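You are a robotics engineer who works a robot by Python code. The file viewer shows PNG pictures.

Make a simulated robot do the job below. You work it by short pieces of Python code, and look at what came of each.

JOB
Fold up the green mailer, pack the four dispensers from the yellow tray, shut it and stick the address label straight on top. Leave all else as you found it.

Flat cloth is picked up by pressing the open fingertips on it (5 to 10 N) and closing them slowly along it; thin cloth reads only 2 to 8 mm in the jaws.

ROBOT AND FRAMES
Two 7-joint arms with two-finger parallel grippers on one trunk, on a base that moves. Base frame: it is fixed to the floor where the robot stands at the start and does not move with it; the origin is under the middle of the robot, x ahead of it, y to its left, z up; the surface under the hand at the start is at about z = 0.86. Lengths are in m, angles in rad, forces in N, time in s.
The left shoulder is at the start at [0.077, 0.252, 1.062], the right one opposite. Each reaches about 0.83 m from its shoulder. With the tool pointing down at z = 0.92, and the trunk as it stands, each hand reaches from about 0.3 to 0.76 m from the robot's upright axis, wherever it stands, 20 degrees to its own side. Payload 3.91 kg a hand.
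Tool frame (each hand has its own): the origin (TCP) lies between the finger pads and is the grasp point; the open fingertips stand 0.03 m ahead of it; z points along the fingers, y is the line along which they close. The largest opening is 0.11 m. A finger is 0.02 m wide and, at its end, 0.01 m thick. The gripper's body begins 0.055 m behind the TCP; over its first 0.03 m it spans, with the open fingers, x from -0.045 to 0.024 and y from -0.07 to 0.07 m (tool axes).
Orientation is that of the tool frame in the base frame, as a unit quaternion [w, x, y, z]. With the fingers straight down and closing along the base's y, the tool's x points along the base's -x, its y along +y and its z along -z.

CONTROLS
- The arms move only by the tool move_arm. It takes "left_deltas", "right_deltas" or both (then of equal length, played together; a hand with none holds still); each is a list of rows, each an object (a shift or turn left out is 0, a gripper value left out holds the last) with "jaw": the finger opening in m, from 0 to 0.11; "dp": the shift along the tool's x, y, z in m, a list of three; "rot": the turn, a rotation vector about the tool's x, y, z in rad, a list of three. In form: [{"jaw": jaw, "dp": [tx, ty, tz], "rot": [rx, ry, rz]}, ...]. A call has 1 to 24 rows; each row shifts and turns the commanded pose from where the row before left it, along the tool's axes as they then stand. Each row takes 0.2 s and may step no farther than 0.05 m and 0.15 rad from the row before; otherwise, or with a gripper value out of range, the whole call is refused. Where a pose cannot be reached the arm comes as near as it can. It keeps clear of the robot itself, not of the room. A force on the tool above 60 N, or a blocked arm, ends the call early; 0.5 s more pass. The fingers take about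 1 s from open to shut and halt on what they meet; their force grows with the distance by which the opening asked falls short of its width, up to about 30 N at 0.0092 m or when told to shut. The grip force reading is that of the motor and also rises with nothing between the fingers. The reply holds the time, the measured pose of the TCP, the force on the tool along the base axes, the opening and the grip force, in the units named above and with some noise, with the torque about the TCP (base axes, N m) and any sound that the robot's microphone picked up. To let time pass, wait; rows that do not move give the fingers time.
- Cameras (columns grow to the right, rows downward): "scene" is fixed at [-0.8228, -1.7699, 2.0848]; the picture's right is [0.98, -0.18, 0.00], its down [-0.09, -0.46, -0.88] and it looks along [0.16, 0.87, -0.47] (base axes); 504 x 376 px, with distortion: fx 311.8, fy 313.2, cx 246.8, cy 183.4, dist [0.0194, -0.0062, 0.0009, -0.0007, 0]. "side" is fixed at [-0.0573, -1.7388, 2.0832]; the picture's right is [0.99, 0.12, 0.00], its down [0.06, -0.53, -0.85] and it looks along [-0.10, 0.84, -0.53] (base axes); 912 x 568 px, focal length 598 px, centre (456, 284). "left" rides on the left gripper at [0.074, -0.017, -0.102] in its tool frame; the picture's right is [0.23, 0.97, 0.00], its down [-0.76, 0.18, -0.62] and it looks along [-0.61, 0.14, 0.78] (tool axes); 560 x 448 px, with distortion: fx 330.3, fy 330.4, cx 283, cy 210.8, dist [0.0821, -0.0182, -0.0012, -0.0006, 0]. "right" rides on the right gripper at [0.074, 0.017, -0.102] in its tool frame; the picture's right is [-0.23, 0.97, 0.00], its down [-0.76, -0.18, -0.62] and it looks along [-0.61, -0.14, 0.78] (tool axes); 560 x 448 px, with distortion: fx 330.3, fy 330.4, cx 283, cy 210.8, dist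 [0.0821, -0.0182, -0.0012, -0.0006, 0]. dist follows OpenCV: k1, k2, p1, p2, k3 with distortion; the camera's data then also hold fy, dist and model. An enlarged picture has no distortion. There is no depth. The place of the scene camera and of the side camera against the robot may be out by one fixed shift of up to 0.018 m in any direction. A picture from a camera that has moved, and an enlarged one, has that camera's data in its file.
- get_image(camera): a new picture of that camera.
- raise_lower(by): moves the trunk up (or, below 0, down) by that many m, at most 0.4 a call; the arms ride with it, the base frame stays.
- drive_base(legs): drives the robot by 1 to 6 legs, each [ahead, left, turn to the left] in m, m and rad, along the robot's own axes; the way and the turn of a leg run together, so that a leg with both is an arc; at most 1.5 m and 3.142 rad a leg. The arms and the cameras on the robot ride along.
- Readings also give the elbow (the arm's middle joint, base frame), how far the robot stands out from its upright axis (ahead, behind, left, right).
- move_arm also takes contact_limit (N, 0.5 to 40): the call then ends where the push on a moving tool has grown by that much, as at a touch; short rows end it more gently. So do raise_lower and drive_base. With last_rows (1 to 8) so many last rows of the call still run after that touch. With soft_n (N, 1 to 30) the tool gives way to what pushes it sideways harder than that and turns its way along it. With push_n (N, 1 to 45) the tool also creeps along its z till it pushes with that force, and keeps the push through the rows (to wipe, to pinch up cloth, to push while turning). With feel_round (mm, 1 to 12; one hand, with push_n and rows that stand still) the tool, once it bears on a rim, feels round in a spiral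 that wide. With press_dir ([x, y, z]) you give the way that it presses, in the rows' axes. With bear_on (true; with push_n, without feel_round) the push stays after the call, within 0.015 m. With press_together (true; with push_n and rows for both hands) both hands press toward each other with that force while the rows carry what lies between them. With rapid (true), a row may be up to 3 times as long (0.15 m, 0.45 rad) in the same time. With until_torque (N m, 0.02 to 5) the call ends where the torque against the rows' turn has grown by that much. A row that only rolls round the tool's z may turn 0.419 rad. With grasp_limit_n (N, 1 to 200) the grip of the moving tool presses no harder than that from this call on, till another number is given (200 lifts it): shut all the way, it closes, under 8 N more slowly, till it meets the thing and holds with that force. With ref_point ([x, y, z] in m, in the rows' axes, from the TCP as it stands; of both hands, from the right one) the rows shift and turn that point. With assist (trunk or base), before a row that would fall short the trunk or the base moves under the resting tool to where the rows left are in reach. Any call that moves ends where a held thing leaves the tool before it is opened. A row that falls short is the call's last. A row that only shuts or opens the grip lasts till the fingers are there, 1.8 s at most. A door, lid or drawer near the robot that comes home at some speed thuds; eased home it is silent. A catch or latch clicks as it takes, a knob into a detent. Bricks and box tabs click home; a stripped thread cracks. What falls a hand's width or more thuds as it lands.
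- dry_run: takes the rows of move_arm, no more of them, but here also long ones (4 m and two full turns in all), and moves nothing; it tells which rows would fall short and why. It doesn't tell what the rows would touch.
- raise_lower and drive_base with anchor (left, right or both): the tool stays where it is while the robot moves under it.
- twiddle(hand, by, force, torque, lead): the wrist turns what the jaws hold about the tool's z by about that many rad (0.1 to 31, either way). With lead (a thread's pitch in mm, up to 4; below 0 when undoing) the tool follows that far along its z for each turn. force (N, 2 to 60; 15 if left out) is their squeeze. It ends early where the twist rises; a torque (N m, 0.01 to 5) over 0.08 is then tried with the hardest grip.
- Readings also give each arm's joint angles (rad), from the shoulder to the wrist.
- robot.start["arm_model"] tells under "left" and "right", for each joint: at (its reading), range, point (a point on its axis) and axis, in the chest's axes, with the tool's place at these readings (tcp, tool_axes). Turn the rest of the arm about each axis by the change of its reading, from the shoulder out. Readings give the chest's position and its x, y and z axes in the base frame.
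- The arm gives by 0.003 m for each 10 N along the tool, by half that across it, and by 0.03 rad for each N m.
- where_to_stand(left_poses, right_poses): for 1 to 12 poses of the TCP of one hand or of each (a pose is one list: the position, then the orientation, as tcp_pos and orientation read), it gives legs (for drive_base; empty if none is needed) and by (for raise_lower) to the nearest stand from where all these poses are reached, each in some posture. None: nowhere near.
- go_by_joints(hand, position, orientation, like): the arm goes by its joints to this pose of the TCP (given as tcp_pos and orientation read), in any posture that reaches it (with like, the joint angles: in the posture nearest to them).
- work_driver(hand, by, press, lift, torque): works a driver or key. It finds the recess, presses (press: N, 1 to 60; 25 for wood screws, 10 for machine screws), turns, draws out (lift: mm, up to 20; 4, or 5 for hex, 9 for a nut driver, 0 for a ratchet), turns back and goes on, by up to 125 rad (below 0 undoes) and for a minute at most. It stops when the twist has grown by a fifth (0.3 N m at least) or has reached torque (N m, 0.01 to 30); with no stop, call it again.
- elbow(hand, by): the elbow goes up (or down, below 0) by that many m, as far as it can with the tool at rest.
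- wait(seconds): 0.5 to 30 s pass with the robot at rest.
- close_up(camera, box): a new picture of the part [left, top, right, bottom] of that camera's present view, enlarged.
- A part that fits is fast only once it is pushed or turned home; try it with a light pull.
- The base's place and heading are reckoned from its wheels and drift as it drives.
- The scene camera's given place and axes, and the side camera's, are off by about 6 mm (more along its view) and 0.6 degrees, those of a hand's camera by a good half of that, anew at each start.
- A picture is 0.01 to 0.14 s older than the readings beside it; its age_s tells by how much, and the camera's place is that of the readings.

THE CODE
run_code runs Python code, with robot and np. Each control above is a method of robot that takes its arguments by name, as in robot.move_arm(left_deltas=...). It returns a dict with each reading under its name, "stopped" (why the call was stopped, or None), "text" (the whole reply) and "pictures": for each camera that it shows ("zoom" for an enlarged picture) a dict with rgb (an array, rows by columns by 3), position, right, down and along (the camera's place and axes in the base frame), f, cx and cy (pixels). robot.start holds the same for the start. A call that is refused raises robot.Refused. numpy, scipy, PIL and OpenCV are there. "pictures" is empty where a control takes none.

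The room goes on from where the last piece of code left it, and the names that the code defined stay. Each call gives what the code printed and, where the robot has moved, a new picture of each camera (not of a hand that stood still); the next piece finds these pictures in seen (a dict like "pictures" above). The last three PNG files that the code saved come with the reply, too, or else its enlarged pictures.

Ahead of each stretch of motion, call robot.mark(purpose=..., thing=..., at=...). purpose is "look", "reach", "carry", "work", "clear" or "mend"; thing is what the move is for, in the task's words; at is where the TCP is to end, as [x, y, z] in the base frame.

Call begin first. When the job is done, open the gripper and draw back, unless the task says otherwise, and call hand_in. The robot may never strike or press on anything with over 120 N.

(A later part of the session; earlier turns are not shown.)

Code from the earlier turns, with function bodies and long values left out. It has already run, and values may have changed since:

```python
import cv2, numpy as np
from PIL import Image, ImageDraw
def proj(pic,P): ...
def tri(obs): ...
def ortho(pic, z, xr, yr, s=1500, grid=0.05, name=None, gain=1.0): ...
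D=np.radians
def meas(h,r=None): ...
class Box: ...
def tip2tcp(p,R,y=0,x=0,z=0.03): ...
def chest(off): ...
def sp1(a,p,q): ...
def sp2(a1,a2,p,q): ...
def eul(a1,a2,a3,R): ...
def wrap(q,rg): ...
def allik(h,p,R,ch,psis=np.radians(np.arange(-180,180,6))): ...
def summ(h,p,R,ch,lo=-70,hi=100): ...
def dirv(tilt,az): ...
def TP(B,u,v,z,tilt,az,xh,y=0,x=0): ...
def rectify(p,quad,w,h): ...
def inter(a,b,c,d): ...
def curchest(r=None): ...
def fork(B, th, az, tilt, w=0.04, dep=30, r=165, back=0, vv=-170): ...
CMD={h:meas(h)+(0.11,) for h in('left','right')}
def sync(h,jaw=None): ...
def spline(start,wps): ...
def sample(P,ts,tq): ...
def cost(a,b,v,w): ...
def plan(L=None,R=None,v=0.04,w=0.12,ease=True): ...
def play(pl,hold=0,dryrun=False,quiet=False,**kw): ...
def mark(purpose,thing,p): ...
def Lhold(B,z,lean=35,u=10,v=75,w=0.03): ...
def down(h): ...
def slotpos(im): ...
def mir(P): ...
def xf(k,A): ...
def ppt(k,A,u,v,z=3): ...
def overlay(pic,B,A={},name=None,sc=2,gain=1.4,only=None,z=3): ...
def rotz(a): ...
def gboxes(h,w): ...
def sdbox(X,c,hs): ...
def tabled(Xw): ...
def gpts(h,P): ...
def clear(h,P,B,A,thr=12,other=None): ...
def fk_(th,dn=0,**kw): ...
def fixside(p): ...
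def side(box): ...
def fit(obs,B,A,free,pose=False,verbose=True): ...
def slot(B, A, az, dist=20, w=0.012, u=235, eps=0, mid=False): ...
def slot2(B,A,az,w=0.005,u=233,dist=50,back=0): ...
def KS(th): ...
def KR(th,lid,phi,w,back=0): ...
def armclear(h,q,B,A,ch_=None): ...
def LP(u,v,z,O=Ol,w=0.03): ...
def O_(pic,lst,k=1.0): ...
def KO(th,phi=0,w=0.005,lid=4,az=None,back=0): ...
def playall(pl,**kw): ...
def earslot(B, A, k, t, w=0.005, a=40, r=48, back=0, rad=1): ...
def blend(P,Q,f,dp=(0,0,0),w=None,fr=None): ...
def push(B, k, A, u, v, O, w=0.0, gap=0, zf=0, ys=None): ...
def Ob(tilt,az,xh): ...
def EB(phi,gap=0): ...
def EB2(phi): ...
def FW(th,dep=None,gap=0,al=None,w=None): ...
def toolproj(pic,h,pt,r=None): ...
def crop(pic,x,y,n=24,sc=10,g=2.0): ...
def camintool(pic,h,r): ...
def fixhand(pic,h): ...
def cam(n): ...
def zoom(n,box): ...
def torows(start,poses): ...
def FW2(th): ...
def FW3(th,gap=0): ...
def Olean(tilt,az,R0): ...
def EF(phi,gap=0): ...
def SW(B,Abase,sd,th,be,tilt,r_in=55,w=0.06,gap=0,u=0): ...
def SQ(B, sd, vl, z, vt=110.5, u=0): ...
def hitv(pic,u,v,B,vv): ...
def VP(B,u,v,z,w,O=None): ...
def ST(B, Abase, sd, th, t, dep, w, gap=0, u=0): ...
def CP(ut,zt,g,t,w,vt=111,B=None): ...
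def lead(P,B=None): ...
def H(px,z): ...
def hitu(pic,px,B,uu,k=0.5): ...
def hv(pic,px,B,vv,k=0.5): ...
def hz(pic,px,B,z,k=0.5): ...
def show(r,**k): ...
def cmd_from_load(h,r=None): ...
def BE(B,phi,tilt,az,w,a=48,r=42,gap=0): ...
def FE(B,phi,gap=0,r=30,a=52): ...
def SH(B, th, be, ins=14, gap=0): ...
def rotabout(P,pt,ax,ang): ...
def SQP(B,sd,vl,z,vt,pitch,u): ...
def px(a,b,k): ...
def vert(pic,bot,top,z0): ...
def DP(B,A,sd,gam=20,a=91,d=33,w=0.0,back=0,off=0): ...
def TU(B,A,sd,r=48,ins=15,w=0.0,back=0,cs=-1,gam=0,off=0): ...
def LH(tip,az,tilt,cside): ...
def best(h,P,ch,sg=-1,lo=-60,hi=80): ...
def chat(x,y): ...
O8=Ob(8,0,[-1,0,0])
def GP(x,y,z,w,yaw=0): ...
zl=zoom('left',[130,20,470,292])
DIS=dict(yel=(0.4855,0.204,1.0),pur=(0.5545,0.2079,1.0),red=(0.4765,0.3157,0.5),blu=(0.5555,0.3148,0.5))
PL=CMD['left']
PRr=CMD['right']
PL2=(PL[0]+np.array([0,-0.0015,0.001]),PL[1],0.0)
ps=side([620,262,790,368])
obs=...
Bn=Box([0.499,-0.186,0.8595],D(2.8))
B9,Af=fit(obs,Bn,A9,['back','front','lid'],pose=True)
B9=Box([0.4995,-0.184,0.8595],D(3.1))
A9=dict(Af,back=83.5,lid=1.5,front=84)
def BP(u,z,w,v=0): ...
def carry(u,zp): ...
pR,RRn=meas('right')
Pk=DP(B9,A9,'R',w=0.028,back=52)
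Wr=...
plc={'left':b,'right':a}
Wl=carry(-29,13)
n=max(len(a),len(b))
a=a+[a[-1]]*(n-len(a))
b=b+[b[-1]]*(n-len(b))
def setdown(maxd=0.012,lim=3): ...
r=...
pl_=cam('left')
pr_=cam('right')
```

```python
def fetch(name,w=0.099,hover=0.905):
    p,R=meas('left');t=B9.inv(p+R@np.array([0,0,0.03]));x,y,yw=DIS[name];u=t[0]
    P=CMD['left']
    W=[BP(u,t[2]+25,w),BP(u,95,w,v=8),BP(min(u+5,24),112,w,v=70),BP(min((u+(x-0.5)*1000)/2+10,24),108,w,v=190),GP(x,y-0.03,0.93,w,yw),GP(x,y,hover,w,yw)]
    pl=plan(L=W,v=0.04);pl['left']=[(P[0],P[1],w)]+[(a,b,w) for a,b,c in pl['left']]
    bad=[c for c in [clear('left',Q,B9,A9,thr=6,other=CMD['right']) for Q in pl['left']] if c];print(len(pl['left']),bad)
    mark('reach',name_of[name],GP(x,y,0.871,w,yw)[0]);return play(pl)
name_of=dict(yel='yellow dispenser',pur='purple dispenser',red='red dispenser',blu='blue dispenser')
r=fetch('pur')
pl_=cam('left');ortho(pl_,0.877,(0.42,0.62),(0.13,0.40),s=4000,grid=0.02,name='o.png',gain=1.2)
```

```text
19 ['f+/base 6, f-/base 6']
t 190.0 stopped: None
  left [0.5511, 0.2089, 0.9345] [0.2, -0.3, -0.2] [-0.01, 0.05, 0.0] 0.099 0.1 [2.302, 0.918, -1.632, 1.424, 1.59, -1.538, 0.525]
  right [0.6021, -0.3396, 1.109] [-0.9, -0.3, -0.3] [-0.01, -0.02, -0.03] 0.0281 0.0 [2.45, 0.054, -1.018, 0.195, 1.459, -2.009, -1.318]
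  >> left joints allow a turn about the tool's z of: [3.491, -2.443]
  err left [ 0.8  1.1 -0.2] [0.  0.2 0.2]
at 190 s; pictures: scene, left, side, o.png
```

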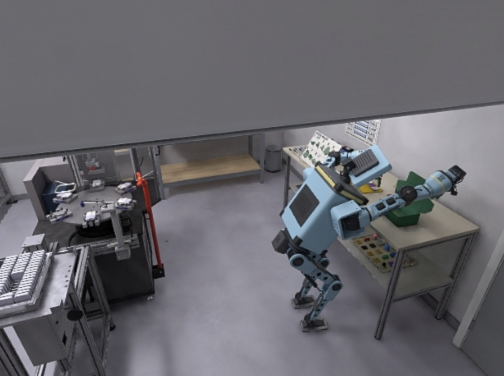

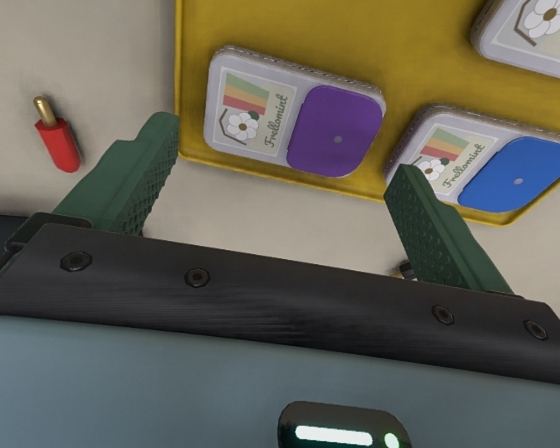

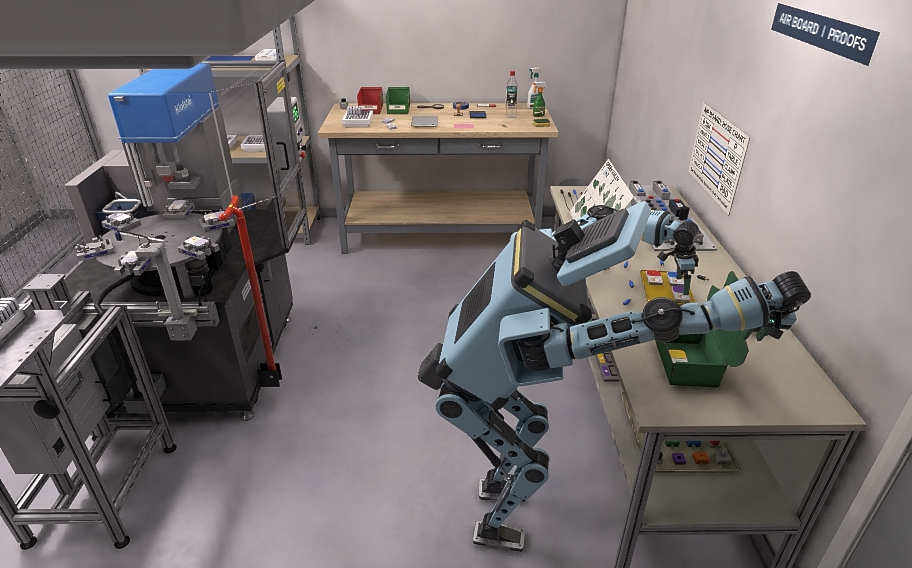

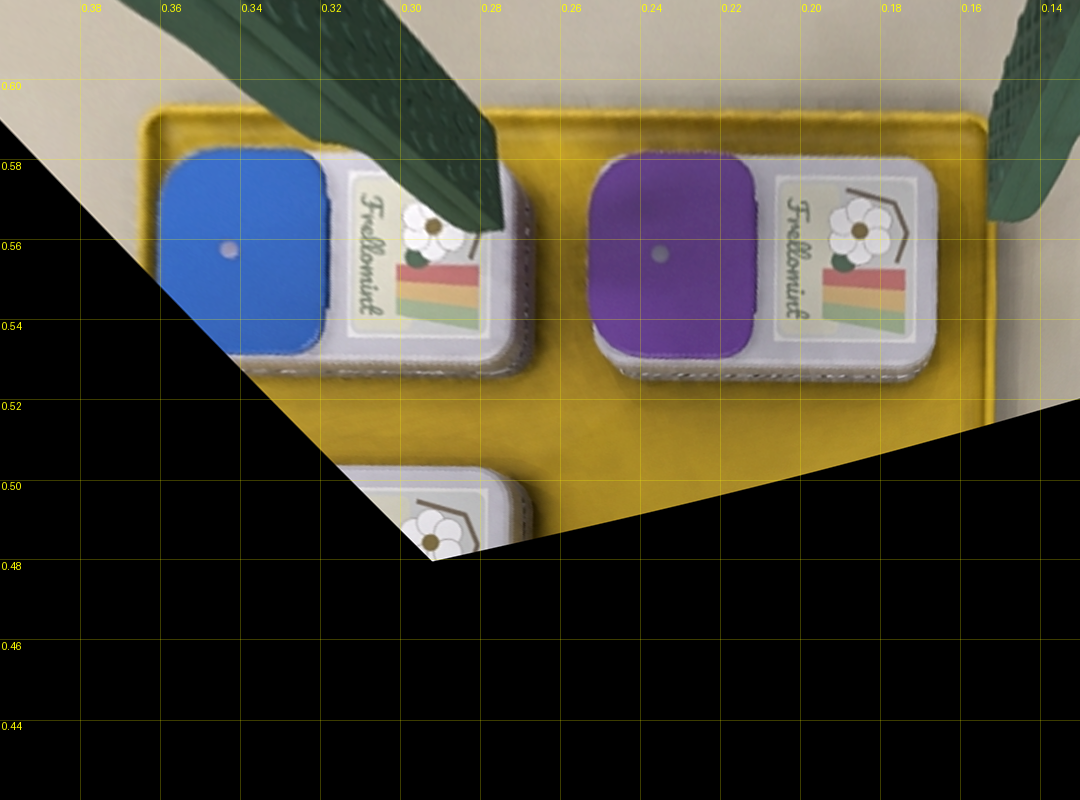

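```python
def grab(name,w=0.099,z=0.8705,dy=0):
    x,y,yw=DIS[name]
    pl=plan(L=[GP(x,y+dy,z,w,yw)],v=0.016);r=play({'left':[(a,b,None) for a,b,c in pl['left']]},quiet=True);CMD['left']=(*CMD['left'][:2],w)
    p,R=meas('left');print('tip',(p+R@np.array([0,0,0.03])).round(4),r['left_wrist_force'])
    if r['left_wrist_force'][2]>6: return r
    r=play({'left':[(*CMD['left'][:2],0.0)]*2},grasp_limit_n=15,quiet=True);print('gap',r['left_finger_gap'],r['left_gripper_force']);return r
def deliver(name,u,zp):
    Wl=carry(u,zp);pl=plan(L=Wl,v=0.036)
    print([c for c in [clear('left',(P[0],P[1],0.089),B9,A9,thr=8,other=CMD['right']) for P in pl['left']] if c])
    mark('carry',name_of[name],BP(u,zp,0)[0]);r=play(pl)
    if not r['stopped'] and r['left_finger_gap']>0.08: r=setdown()
    return r
r=grab('pur',dy=0.0005)
if 0.084<r['left_finger_gap']<0.091: r=deliver('pur',28,10)
pl_=cam('left');overlay(pl_,B9,A9,'l.png',sc=2,gain=1.8)
```

```text
tip [0.5534 0.2085 0.8698] [0.1, 1.6, 1.8]
gap 0.0878 14.8
[]
t 196.4 stopped: None
  left [0.5247, -0.1818, 0.9045] [0.0, 0.1, -0.3] [-0.01, 0.0, -0.01] 0.0878 14.8 [2.272, 0.099, -1.665, 1.278, 1.593, -1.484, 1.229]
  right [0.6021, -0.3399, 1.1088] [-0.3, -0.5, 0.6] [0.0, 0.05, -0.01] 0.0281 0.1 [2.44, 0.061, -0.96, 0.218, 1.408, -2.016, -1.306]
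  >> left joints allow a turn about the tool's z of: [4.189, -1.745]
  err left [ 1.4  0.9 -0.7] [-0.1  0.1 -0.2]
t 197.8 stopped: stopped in row 4 (left hand): the force on the tool changed by as much as was asked; the commanded pose now lies on the row's line, as far along as the tool got
  left [0.5241, -0.1831, 0.8991] [0.5, -0.3, 0.7] [-0.01, -0.04, -0.01] 0.0878 14.2 [2.26, 0.103, -1.669, 1.285, 1.581, -1.475, 1.234]
  right [0.602, -0.3398, 1.1088] [0.0, 0.7, -0.5] [0.0, 0.0, 0.0] 0.0281 0.1 [2.44, 0.061, -0.96, 0.218, 1.408, -2.016, -1.306]
  >> left joints allow a turn about the tool's z of: [4.189, -1.745] | stopped in row 4 (left hand): the force on the tool changed by as much as was asked; the commanded pose now lies on the row's line, as far along as the tool got
  err left [ 0.8 -0.4  5.9] [-0.1  0.1 -0.1]
tip [28.744  -0.4876  9.8859]
at 198 s; pictures: scene, left, side, l.png
```

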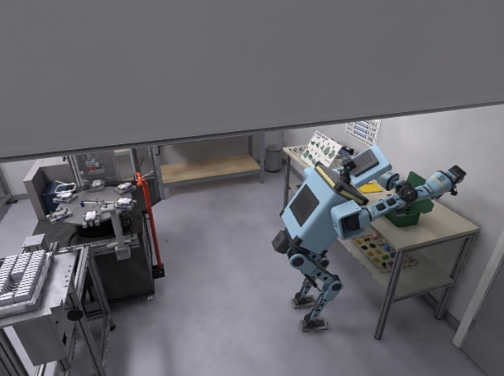

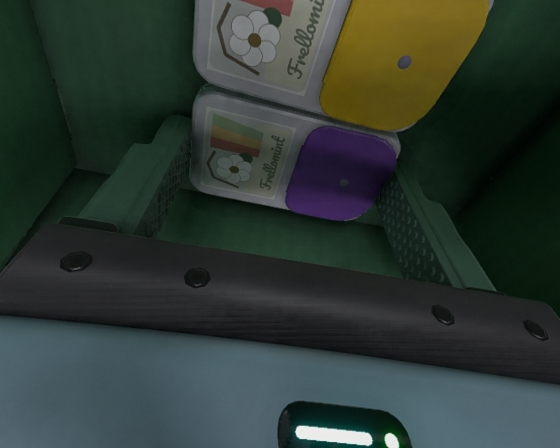

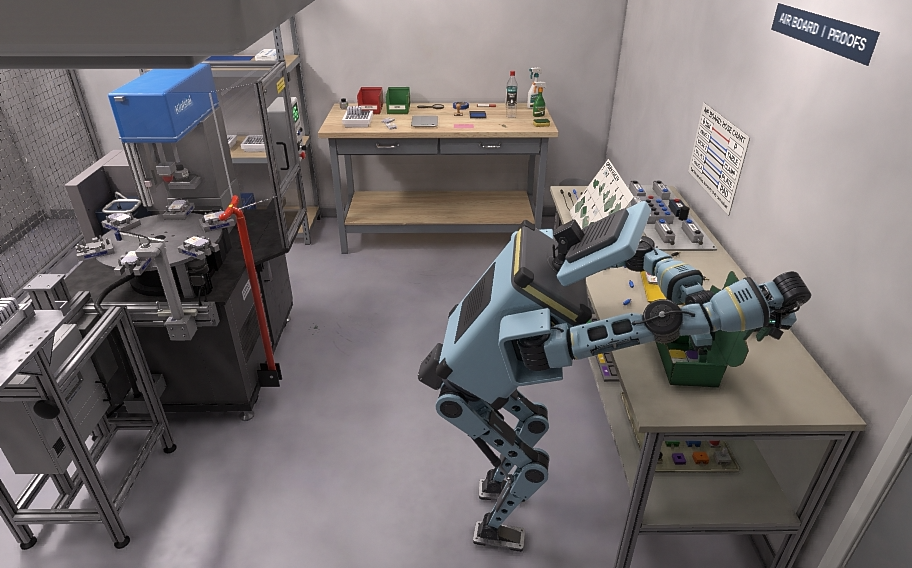

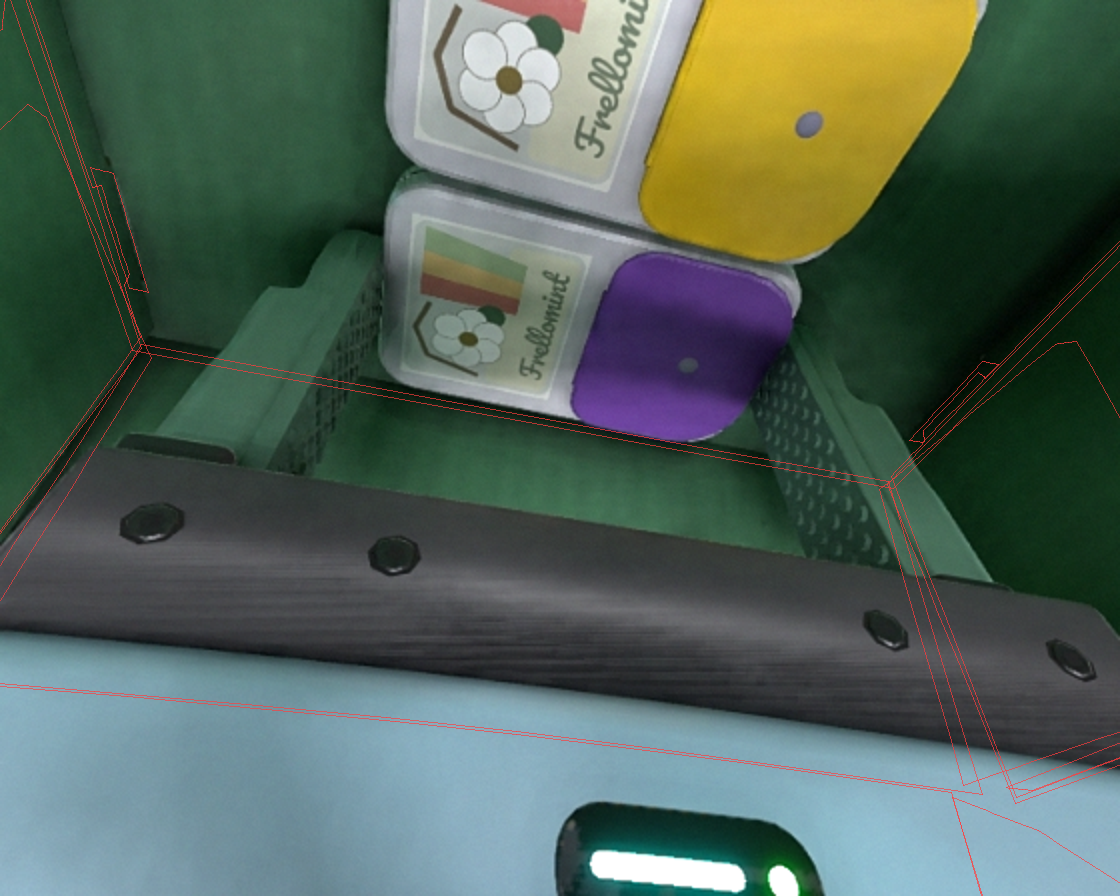

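```python
DIS['red']=(0.477,0.316,0.5);DIS['blu']=(0.5562,0.3155,0.5)
r=fetch('red')
pl_=cam('left');ortho(pl_,0.877,(0.42,0.62),(0.13,0.40),s=4000,grid=0.02,name='o.png',gain=1.2)
```

```text
21 ['f+/base 6, f-/base 6', 'f+/base 6']
t 203.3 stopped: None
  left [0.4707, 0.315, 0.9326] [0.3, 0.8, 0.3] [-0.01, 0.03, -0.03] 0.0988 0.0 [2.3, 1.262, -1.592, 1.609, 1.576, -1.569, 0.356]
  right [0.6021, -0.3399, 1.1088] [-0.4, -0.1, 0.7] [0.01, 0.0, -0.04] 0.0281 0.1 [2.443, 0.056, -0.962, 0.206, 1.407, -2.016, -1.311]
  >> left joints allow a turn about the tool's z of: [3.316, -2.618]
  err left [-2.1 -1.  -2.1] [ 0.1 -0.1 -0. ]
at 203 s; pictures: scene, left, side, o.png
```

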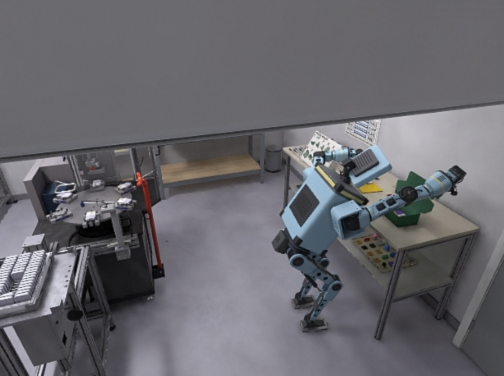

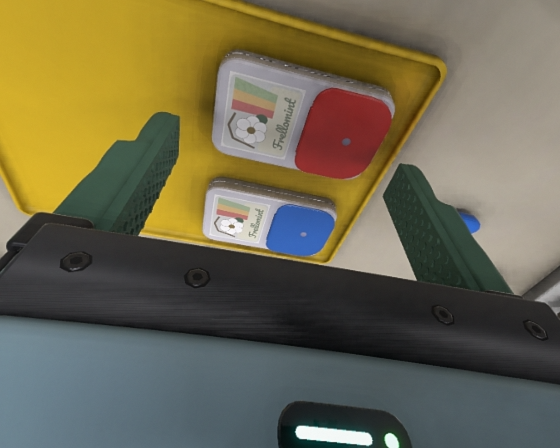

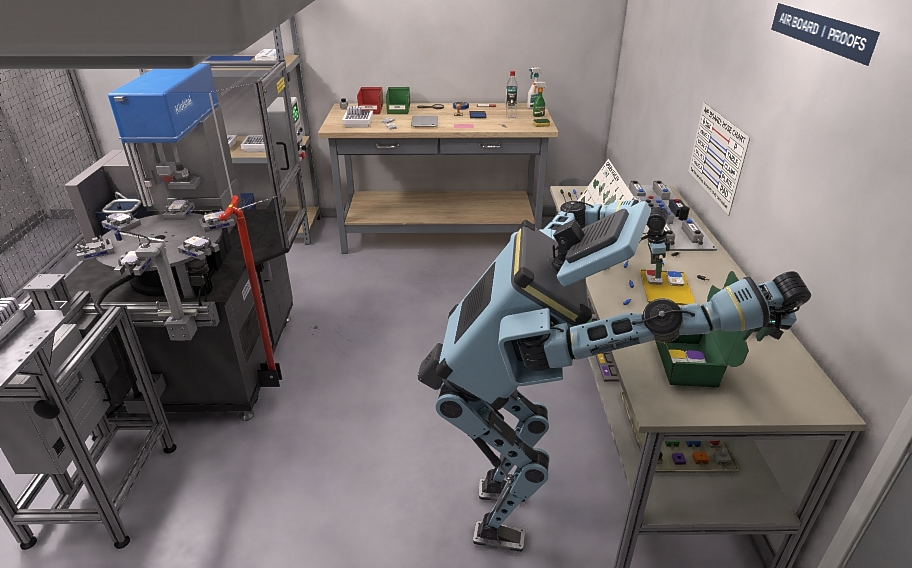

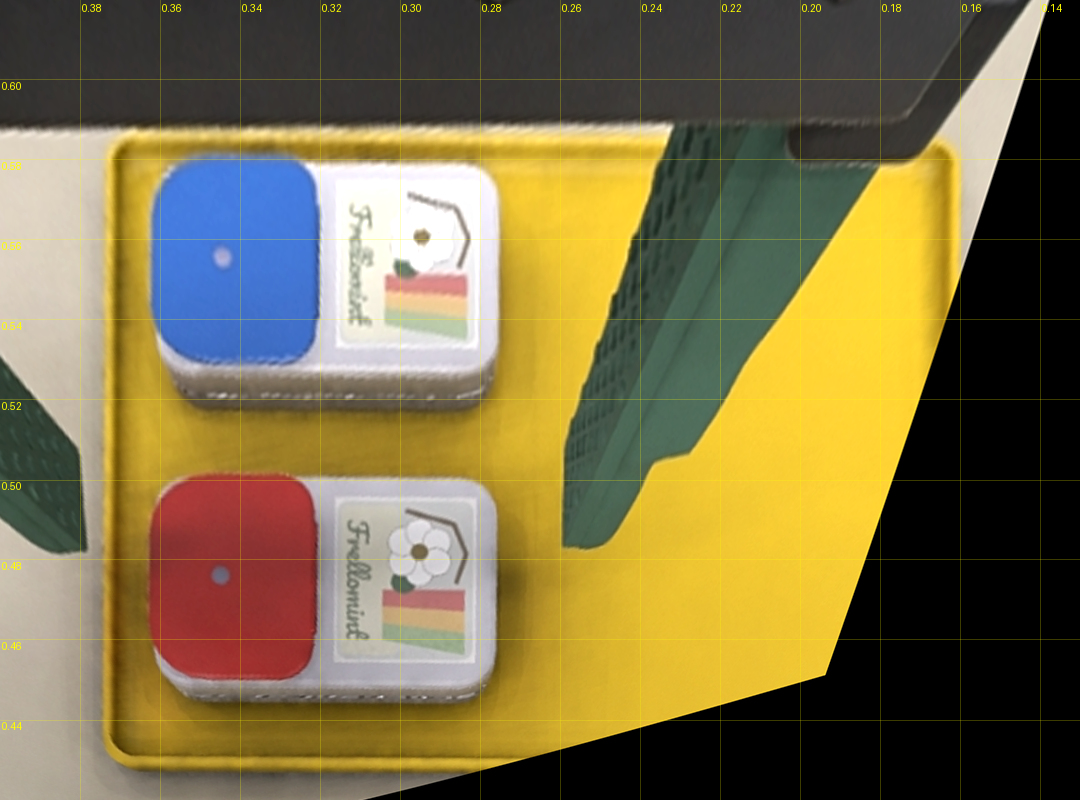

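```python
sync('left',0.099)
DIS['red']=(0.475,0.319,0.7);DIS['blu']=(0.555,0.3185,0.7)
r=grab('red',z=0.8708)
if 0.084<r['left_finger_gap']<0.091: r=deliver('red',-28,26)
pl_=cam('left');overlay(pl_,B9,A9,'l.png',sc=2,gain=1.8)
```

```text
tip [0.4758 0.32   0.8707] [-0.2, -0.5, 0.5]
gap 0.0876 14.1
[]
t 210.6 stopped: None
  left [0.4696, -0.1846, 0.924] [0.5, 0.5, 0.2] [-0.01, -0.01, 0.01] 0.0878 14.2 [2.325, 0.159, -1.651, 1.517, 1.627, -1.506, 1.414]
  right [0.6021, -0.3399, 1.1089] [-0.6, 0.4, -0.7] [0.01, -0.02, -0.04] 0.0281 0.0 [2.442, 0.059, -0.962, 0.213, 1.407, -2.016, -1.307]
  >> left joints allow a turn about the tool's z of: [4.363, -1.571]
  err left [2.2 1.1 2.8] [-0.2  0.3  0.3]
t 212.1 stopped: stopped in row 4 (left hand): the force on the tool changed by as much as was asked; the commanded pose now lies on the row's line, as far along as the tool got
  left [0.4694, -0.1843, 0.915] [-0.6, 0.3, 0.6] [0.02, -0.02, 0.0] 0.0878 14.4 [2.309, 0.162, -1.656, 1.524, 1.609, -1.497, 1.419]
  right [0.602, -0.3398, 1.1088] [0.2, -0.3, 0.2] [-0.01, 0.0, 0.03] 0.0281 0.0 [2.44, 0.059, -0.962, 0.213, 1.407, -2.016, -1.307]
  >> left joints allow a turn about the tool's z of: [4.363, -1.571] | stopped in row 4 (left hand): the force on the tool changed by as much as was asked; the commanded pose now lies on the row's line, as far along as the tool got
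  err left [2.  1.4 5.8] [-0.2  0.3  0.2]
tip [-26.0611   1.2278  25.7695]
at 212 s; pictures: scene, left, side, l.png
```

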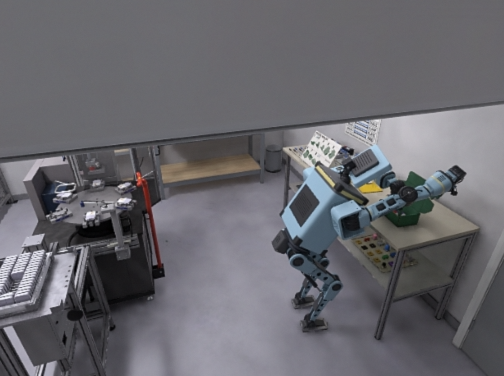

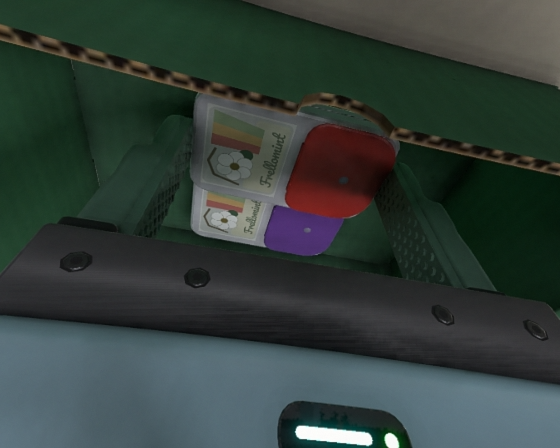

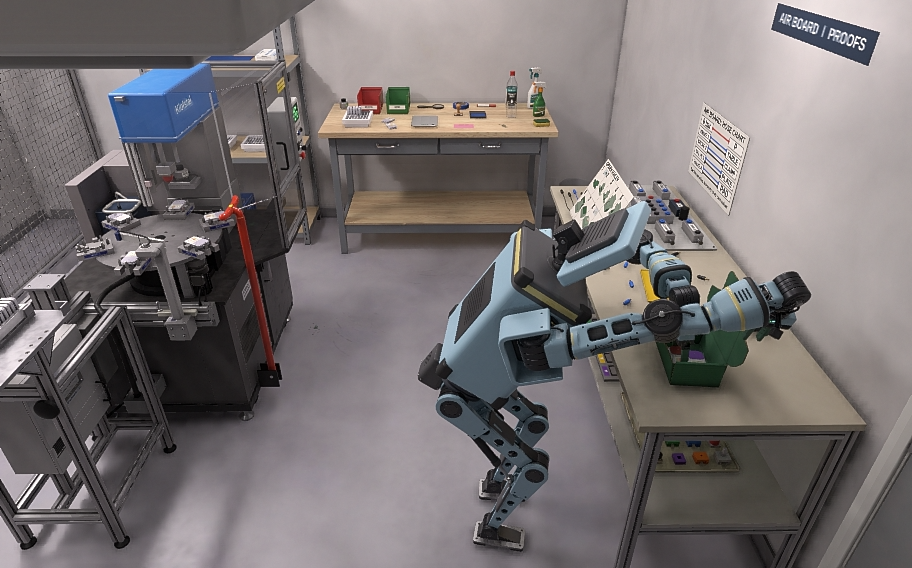

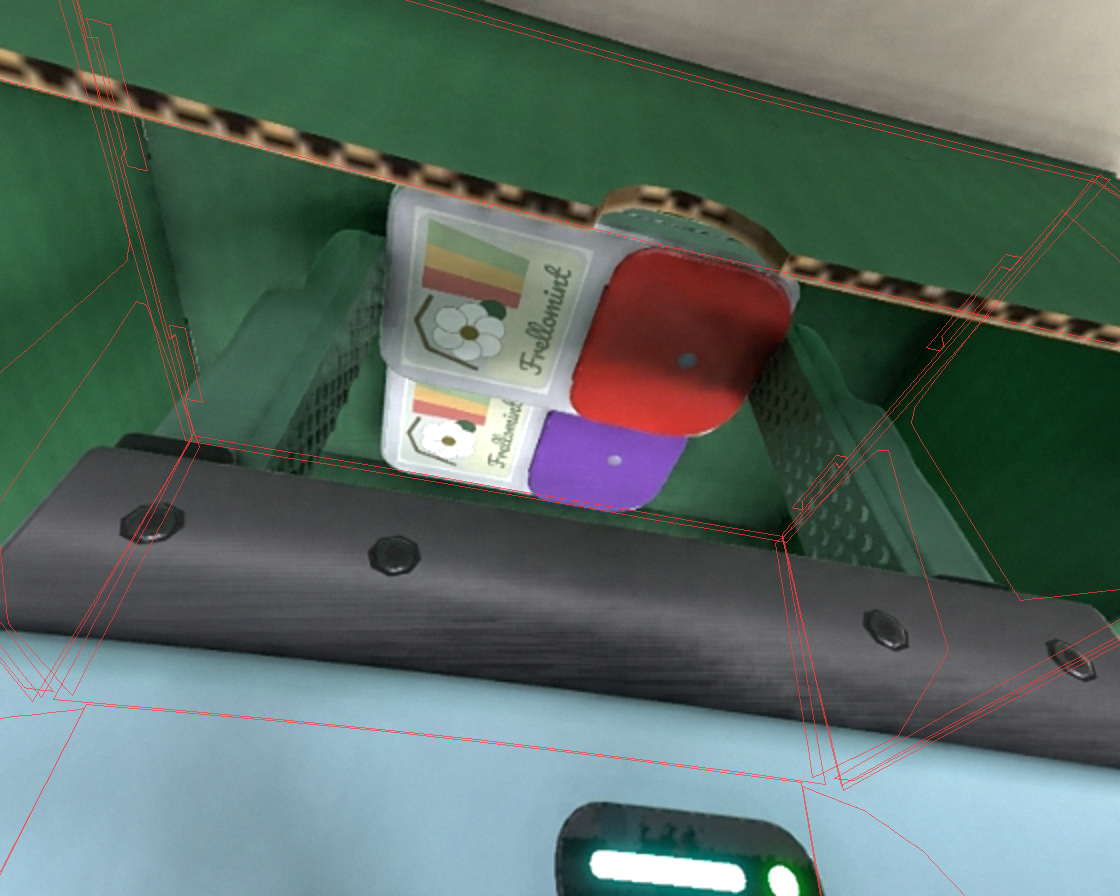

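```python
r=fetch('blu')
pl_=cam('left');ortho(pl_,0.877,(0.42,0.62),(0.13,0.40),s=4000,grid=0.02,name='o.png',gain=1.2)
p,R=meas('left');print(p+R@np.array([0,0,0.03]))
```

```text
21 []
t 217.0 stopped: None
  left [0.5514, 0.3202, 0.9366] [-0.2, -0.6, -0.1] [0.03, 0.03, -0.03] 0.0991 0.2 [2.279, 1.012, -1.595, 1.211, 1.574, -1.552, 0.215]
  right [0.602, -0.3399, 1.1089] [-0.5, 0.5, -0.1] [0.0, 0.02, -0.01] 0.0281 0.0 [2.436, 0.065, -0.962, 0.225, 1.41, -2.016, -1.302]
  >> left joints allow a turn about the tool's z of: [3.142, -2.793]
  err left [0.6 1.8 1.9] [ 0.2 -0.   0.2]
[0.5556 0.3204 0.9069]
at 217 s; pictures: scene, left, side, o.png
```

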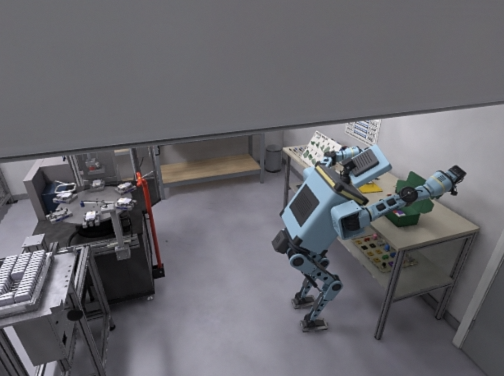

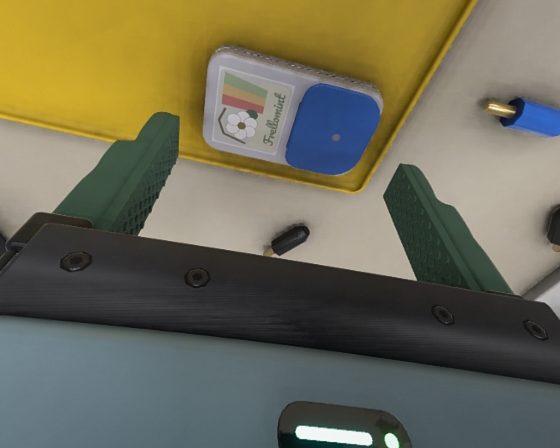

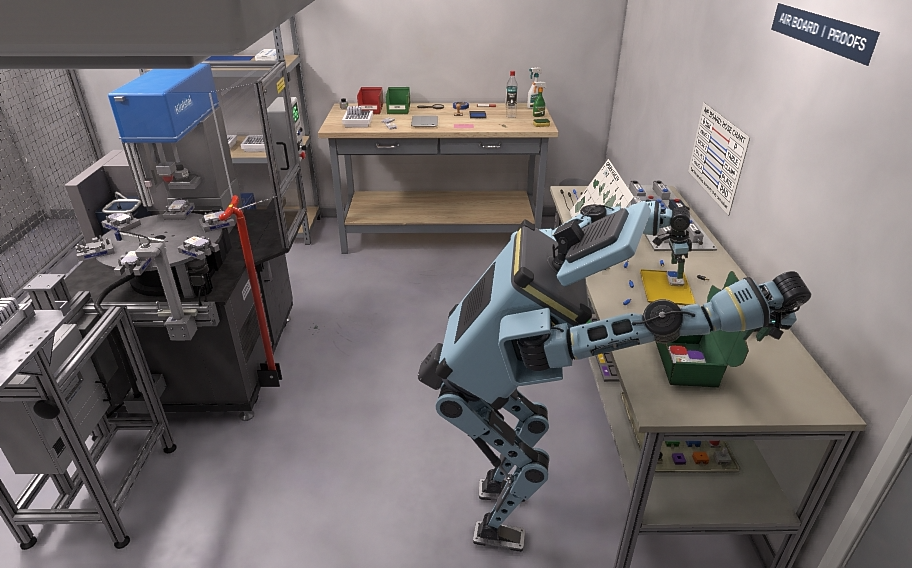

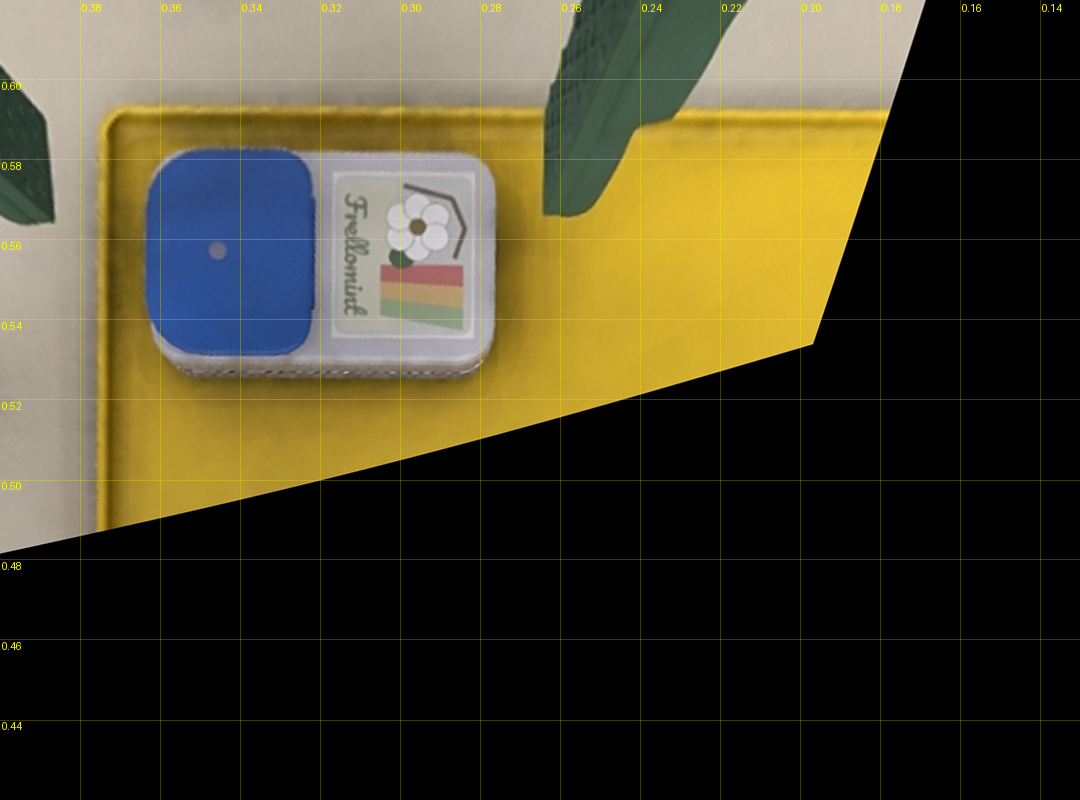

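```python
sync('left',0.099)
DIS['blu']=(0.5556,0.3202,0.7)
r=grab('blu',z=0.8708)
if 0.084<r['left_finger_gap']<0.091: r=deliver('blu',30,25)
pl_=cam('left');overlay(pl_,B9,A9,'l.png',sc=2,gain=1.8)
ps=side([640,262,810,368+20]);overlay(ps,B9,A9,'s.png',sc=1.5,gain=1.6)
pr_=cam('right');overlay(pr_,B9,A9,'r.png',sc=2,gain=1.3)
```

```text
tip [0.5545 0.3183 0.8693] [-0.1, 0.2, 0.4]
gap 0.0876 14.4
[]
t 223.4 stopped: None
  left [0.5234, -0.1841, 0.9229] [1.5, 1.5, 8.4] [0.15, 0.14, -0.06] 0.0881 15.4 [2.288, 0.096, -1.634, 1.272, 1.595, -1.522, 1.225]
  right [0.6016, -0.3401, 1.1098] [-0.7, -0.8, -0.7] [-0.01, -0.02, 0.03] 0.0281 0.0 [2.442, 0.059, -0.962, 0.211, 1.407, -2.016, -1.309]
  >> left joints allow a turn about the tool's z of: [4.189, -1.745]
  err left [-1.9 -1.5  2.7] [ 0.2 -0.  -0.3]
t 224.7 stopped: stopped in row 4 (left hand): the force on the tool changed by as much as was asked; the commanded pose now lies on the row's line, as far along as the tool got
  left [0.5218, -0.1843, 0.9199] [0.6, -0.1, 2.3] [-0.03, -0.03, -0.03] 0.0874 13.9 [2.295, 0.099, -1.656, 1.283, 1.604, -1.499, 1.234]
  right [0.6019, -0.3402, 1.1095] [0.2, -0.8, -0.6] [-0.01, 0.0, -0.02] 0.0281 0.1 [2.443, 0.058, -0.962, 0.209, 1.407, -2.016, -1.311]
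  >> left joints allow a turn about the tool's z of: [4.189, -1.745] | stopped in row 4 (left hand): the force on the tool changed by as much as was asked; the commanded pose now lies on the row's line, as far along as the tool got
  err left [-3.5 -1.7 11.7] [-0.1 -0.4 -0.2]
tip [26.6194 -1.5725 30.7198]
at 225 s; pictures: scene, left, side, l.png, s.png, r.png
```

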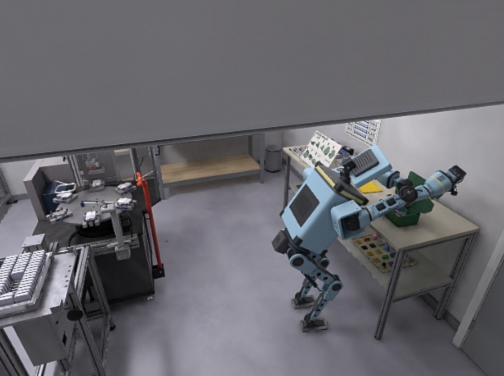

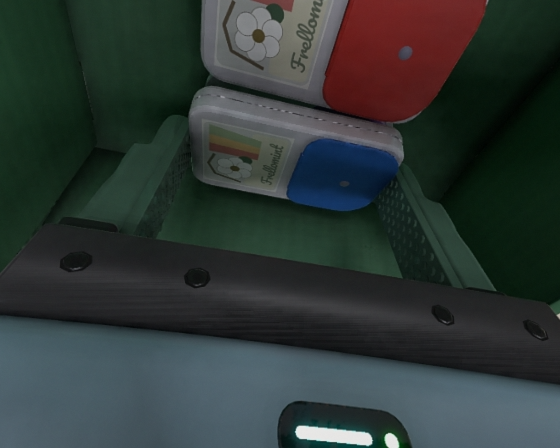

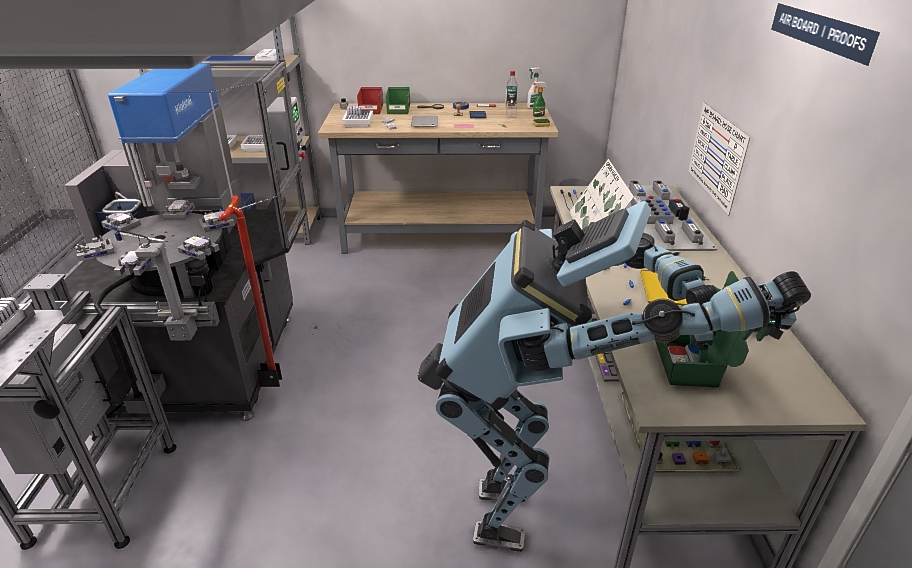

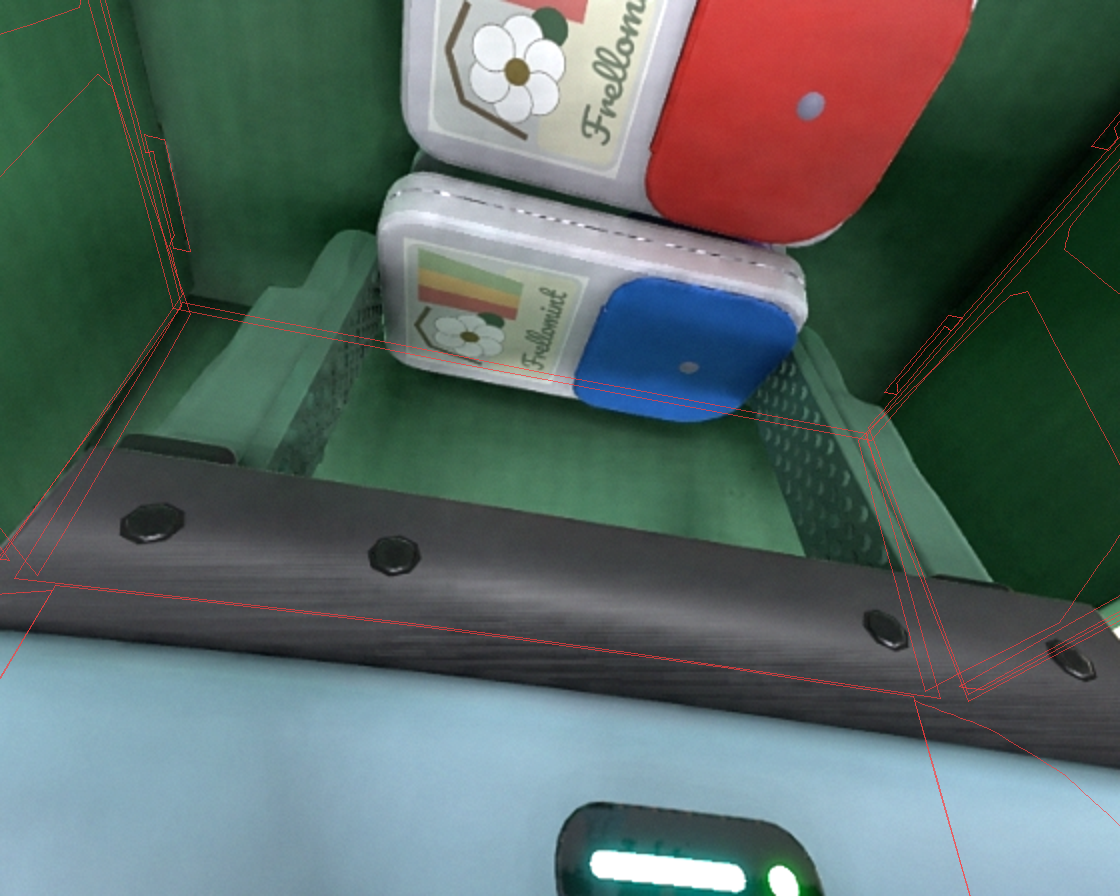

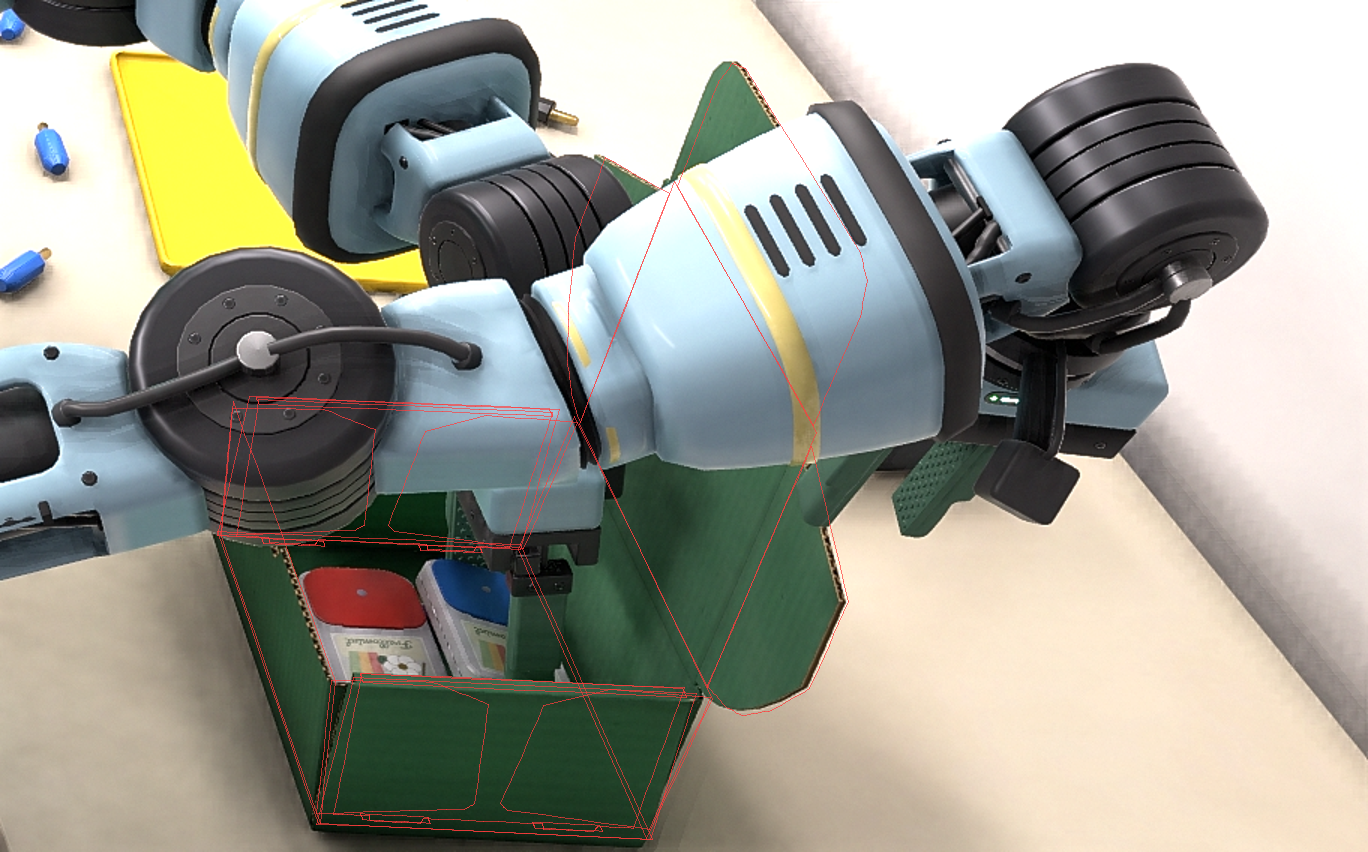

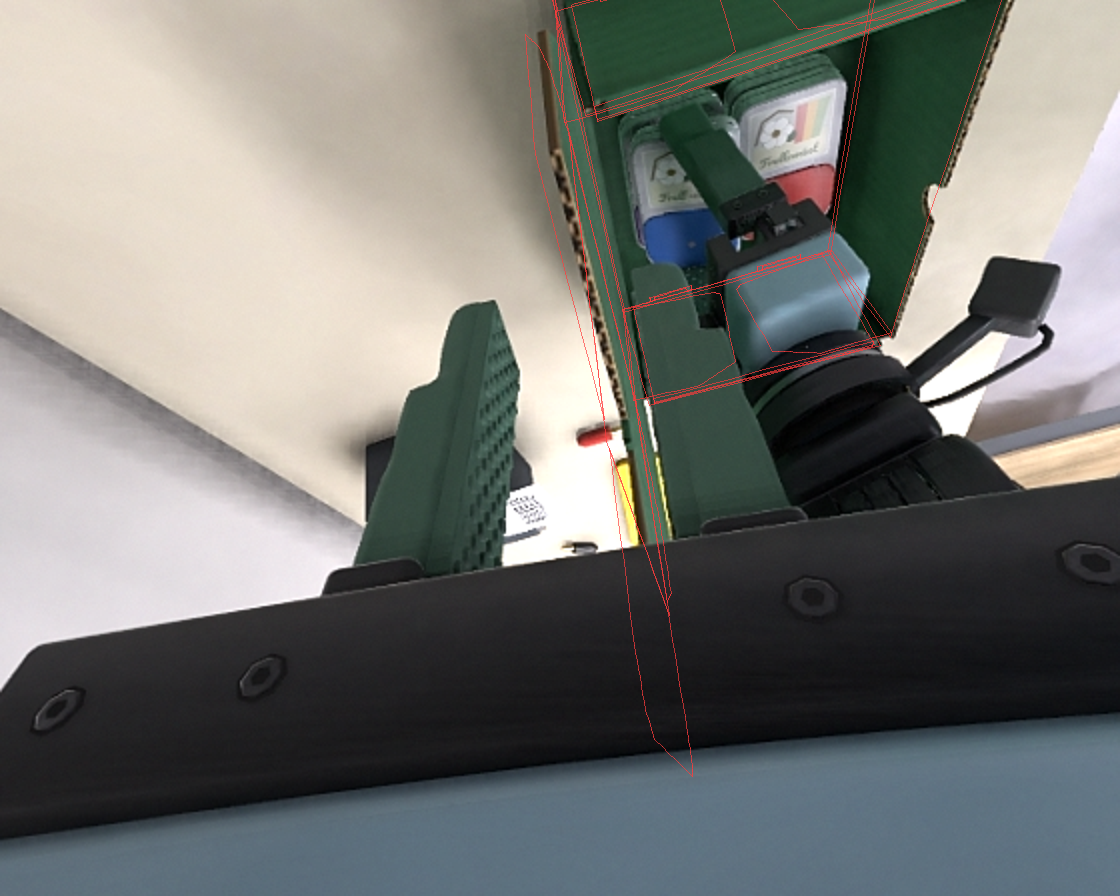

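```python
sync('left',0.0);P=CMD['left']
mark('mend','blue dispenser',P[0]+B9.R@np.array([0.005,0.001,0]))
P1=(P[0]+B9.R@np.array([0.005,0.001,0.0003]),P[1],0.0)
r=play({'left':[P1,P1,(P1[0],P1[1],0.099),(P1[0],P1[1],0.099)]},quiet=True)
Pk=DP(B9,A9,'L',w=0.03,back=48)
W=[BP(28,58,0.099),BP(18,110,0.099,v=12),blend(BP(0,150,0.07,v=60),Pk,0.45,dp=(-0.012,0.03,0.035),fr=0.4),Pk]
pl=plan(L=W,v=0.04,w=0.13)
print(len(pl['left']),[c for c in [clear('left',Q,B9,A9,thr=8,other=CMD['right']) for Q in pl['left']] if c]);print(play(pl,dryrun=True))
pr_=cam('right');z_=zoom('right',[280,0,460,144]);Image.fromarray(np.clip(z_['rgb']*1.6,0,255).astype(np.uint8)).resize((1120,896),Image.BICUBIC).save('z.png')
```

```text
18 []
every row is in reach
at 226 s; pictures: scene, left, side, z.png
```

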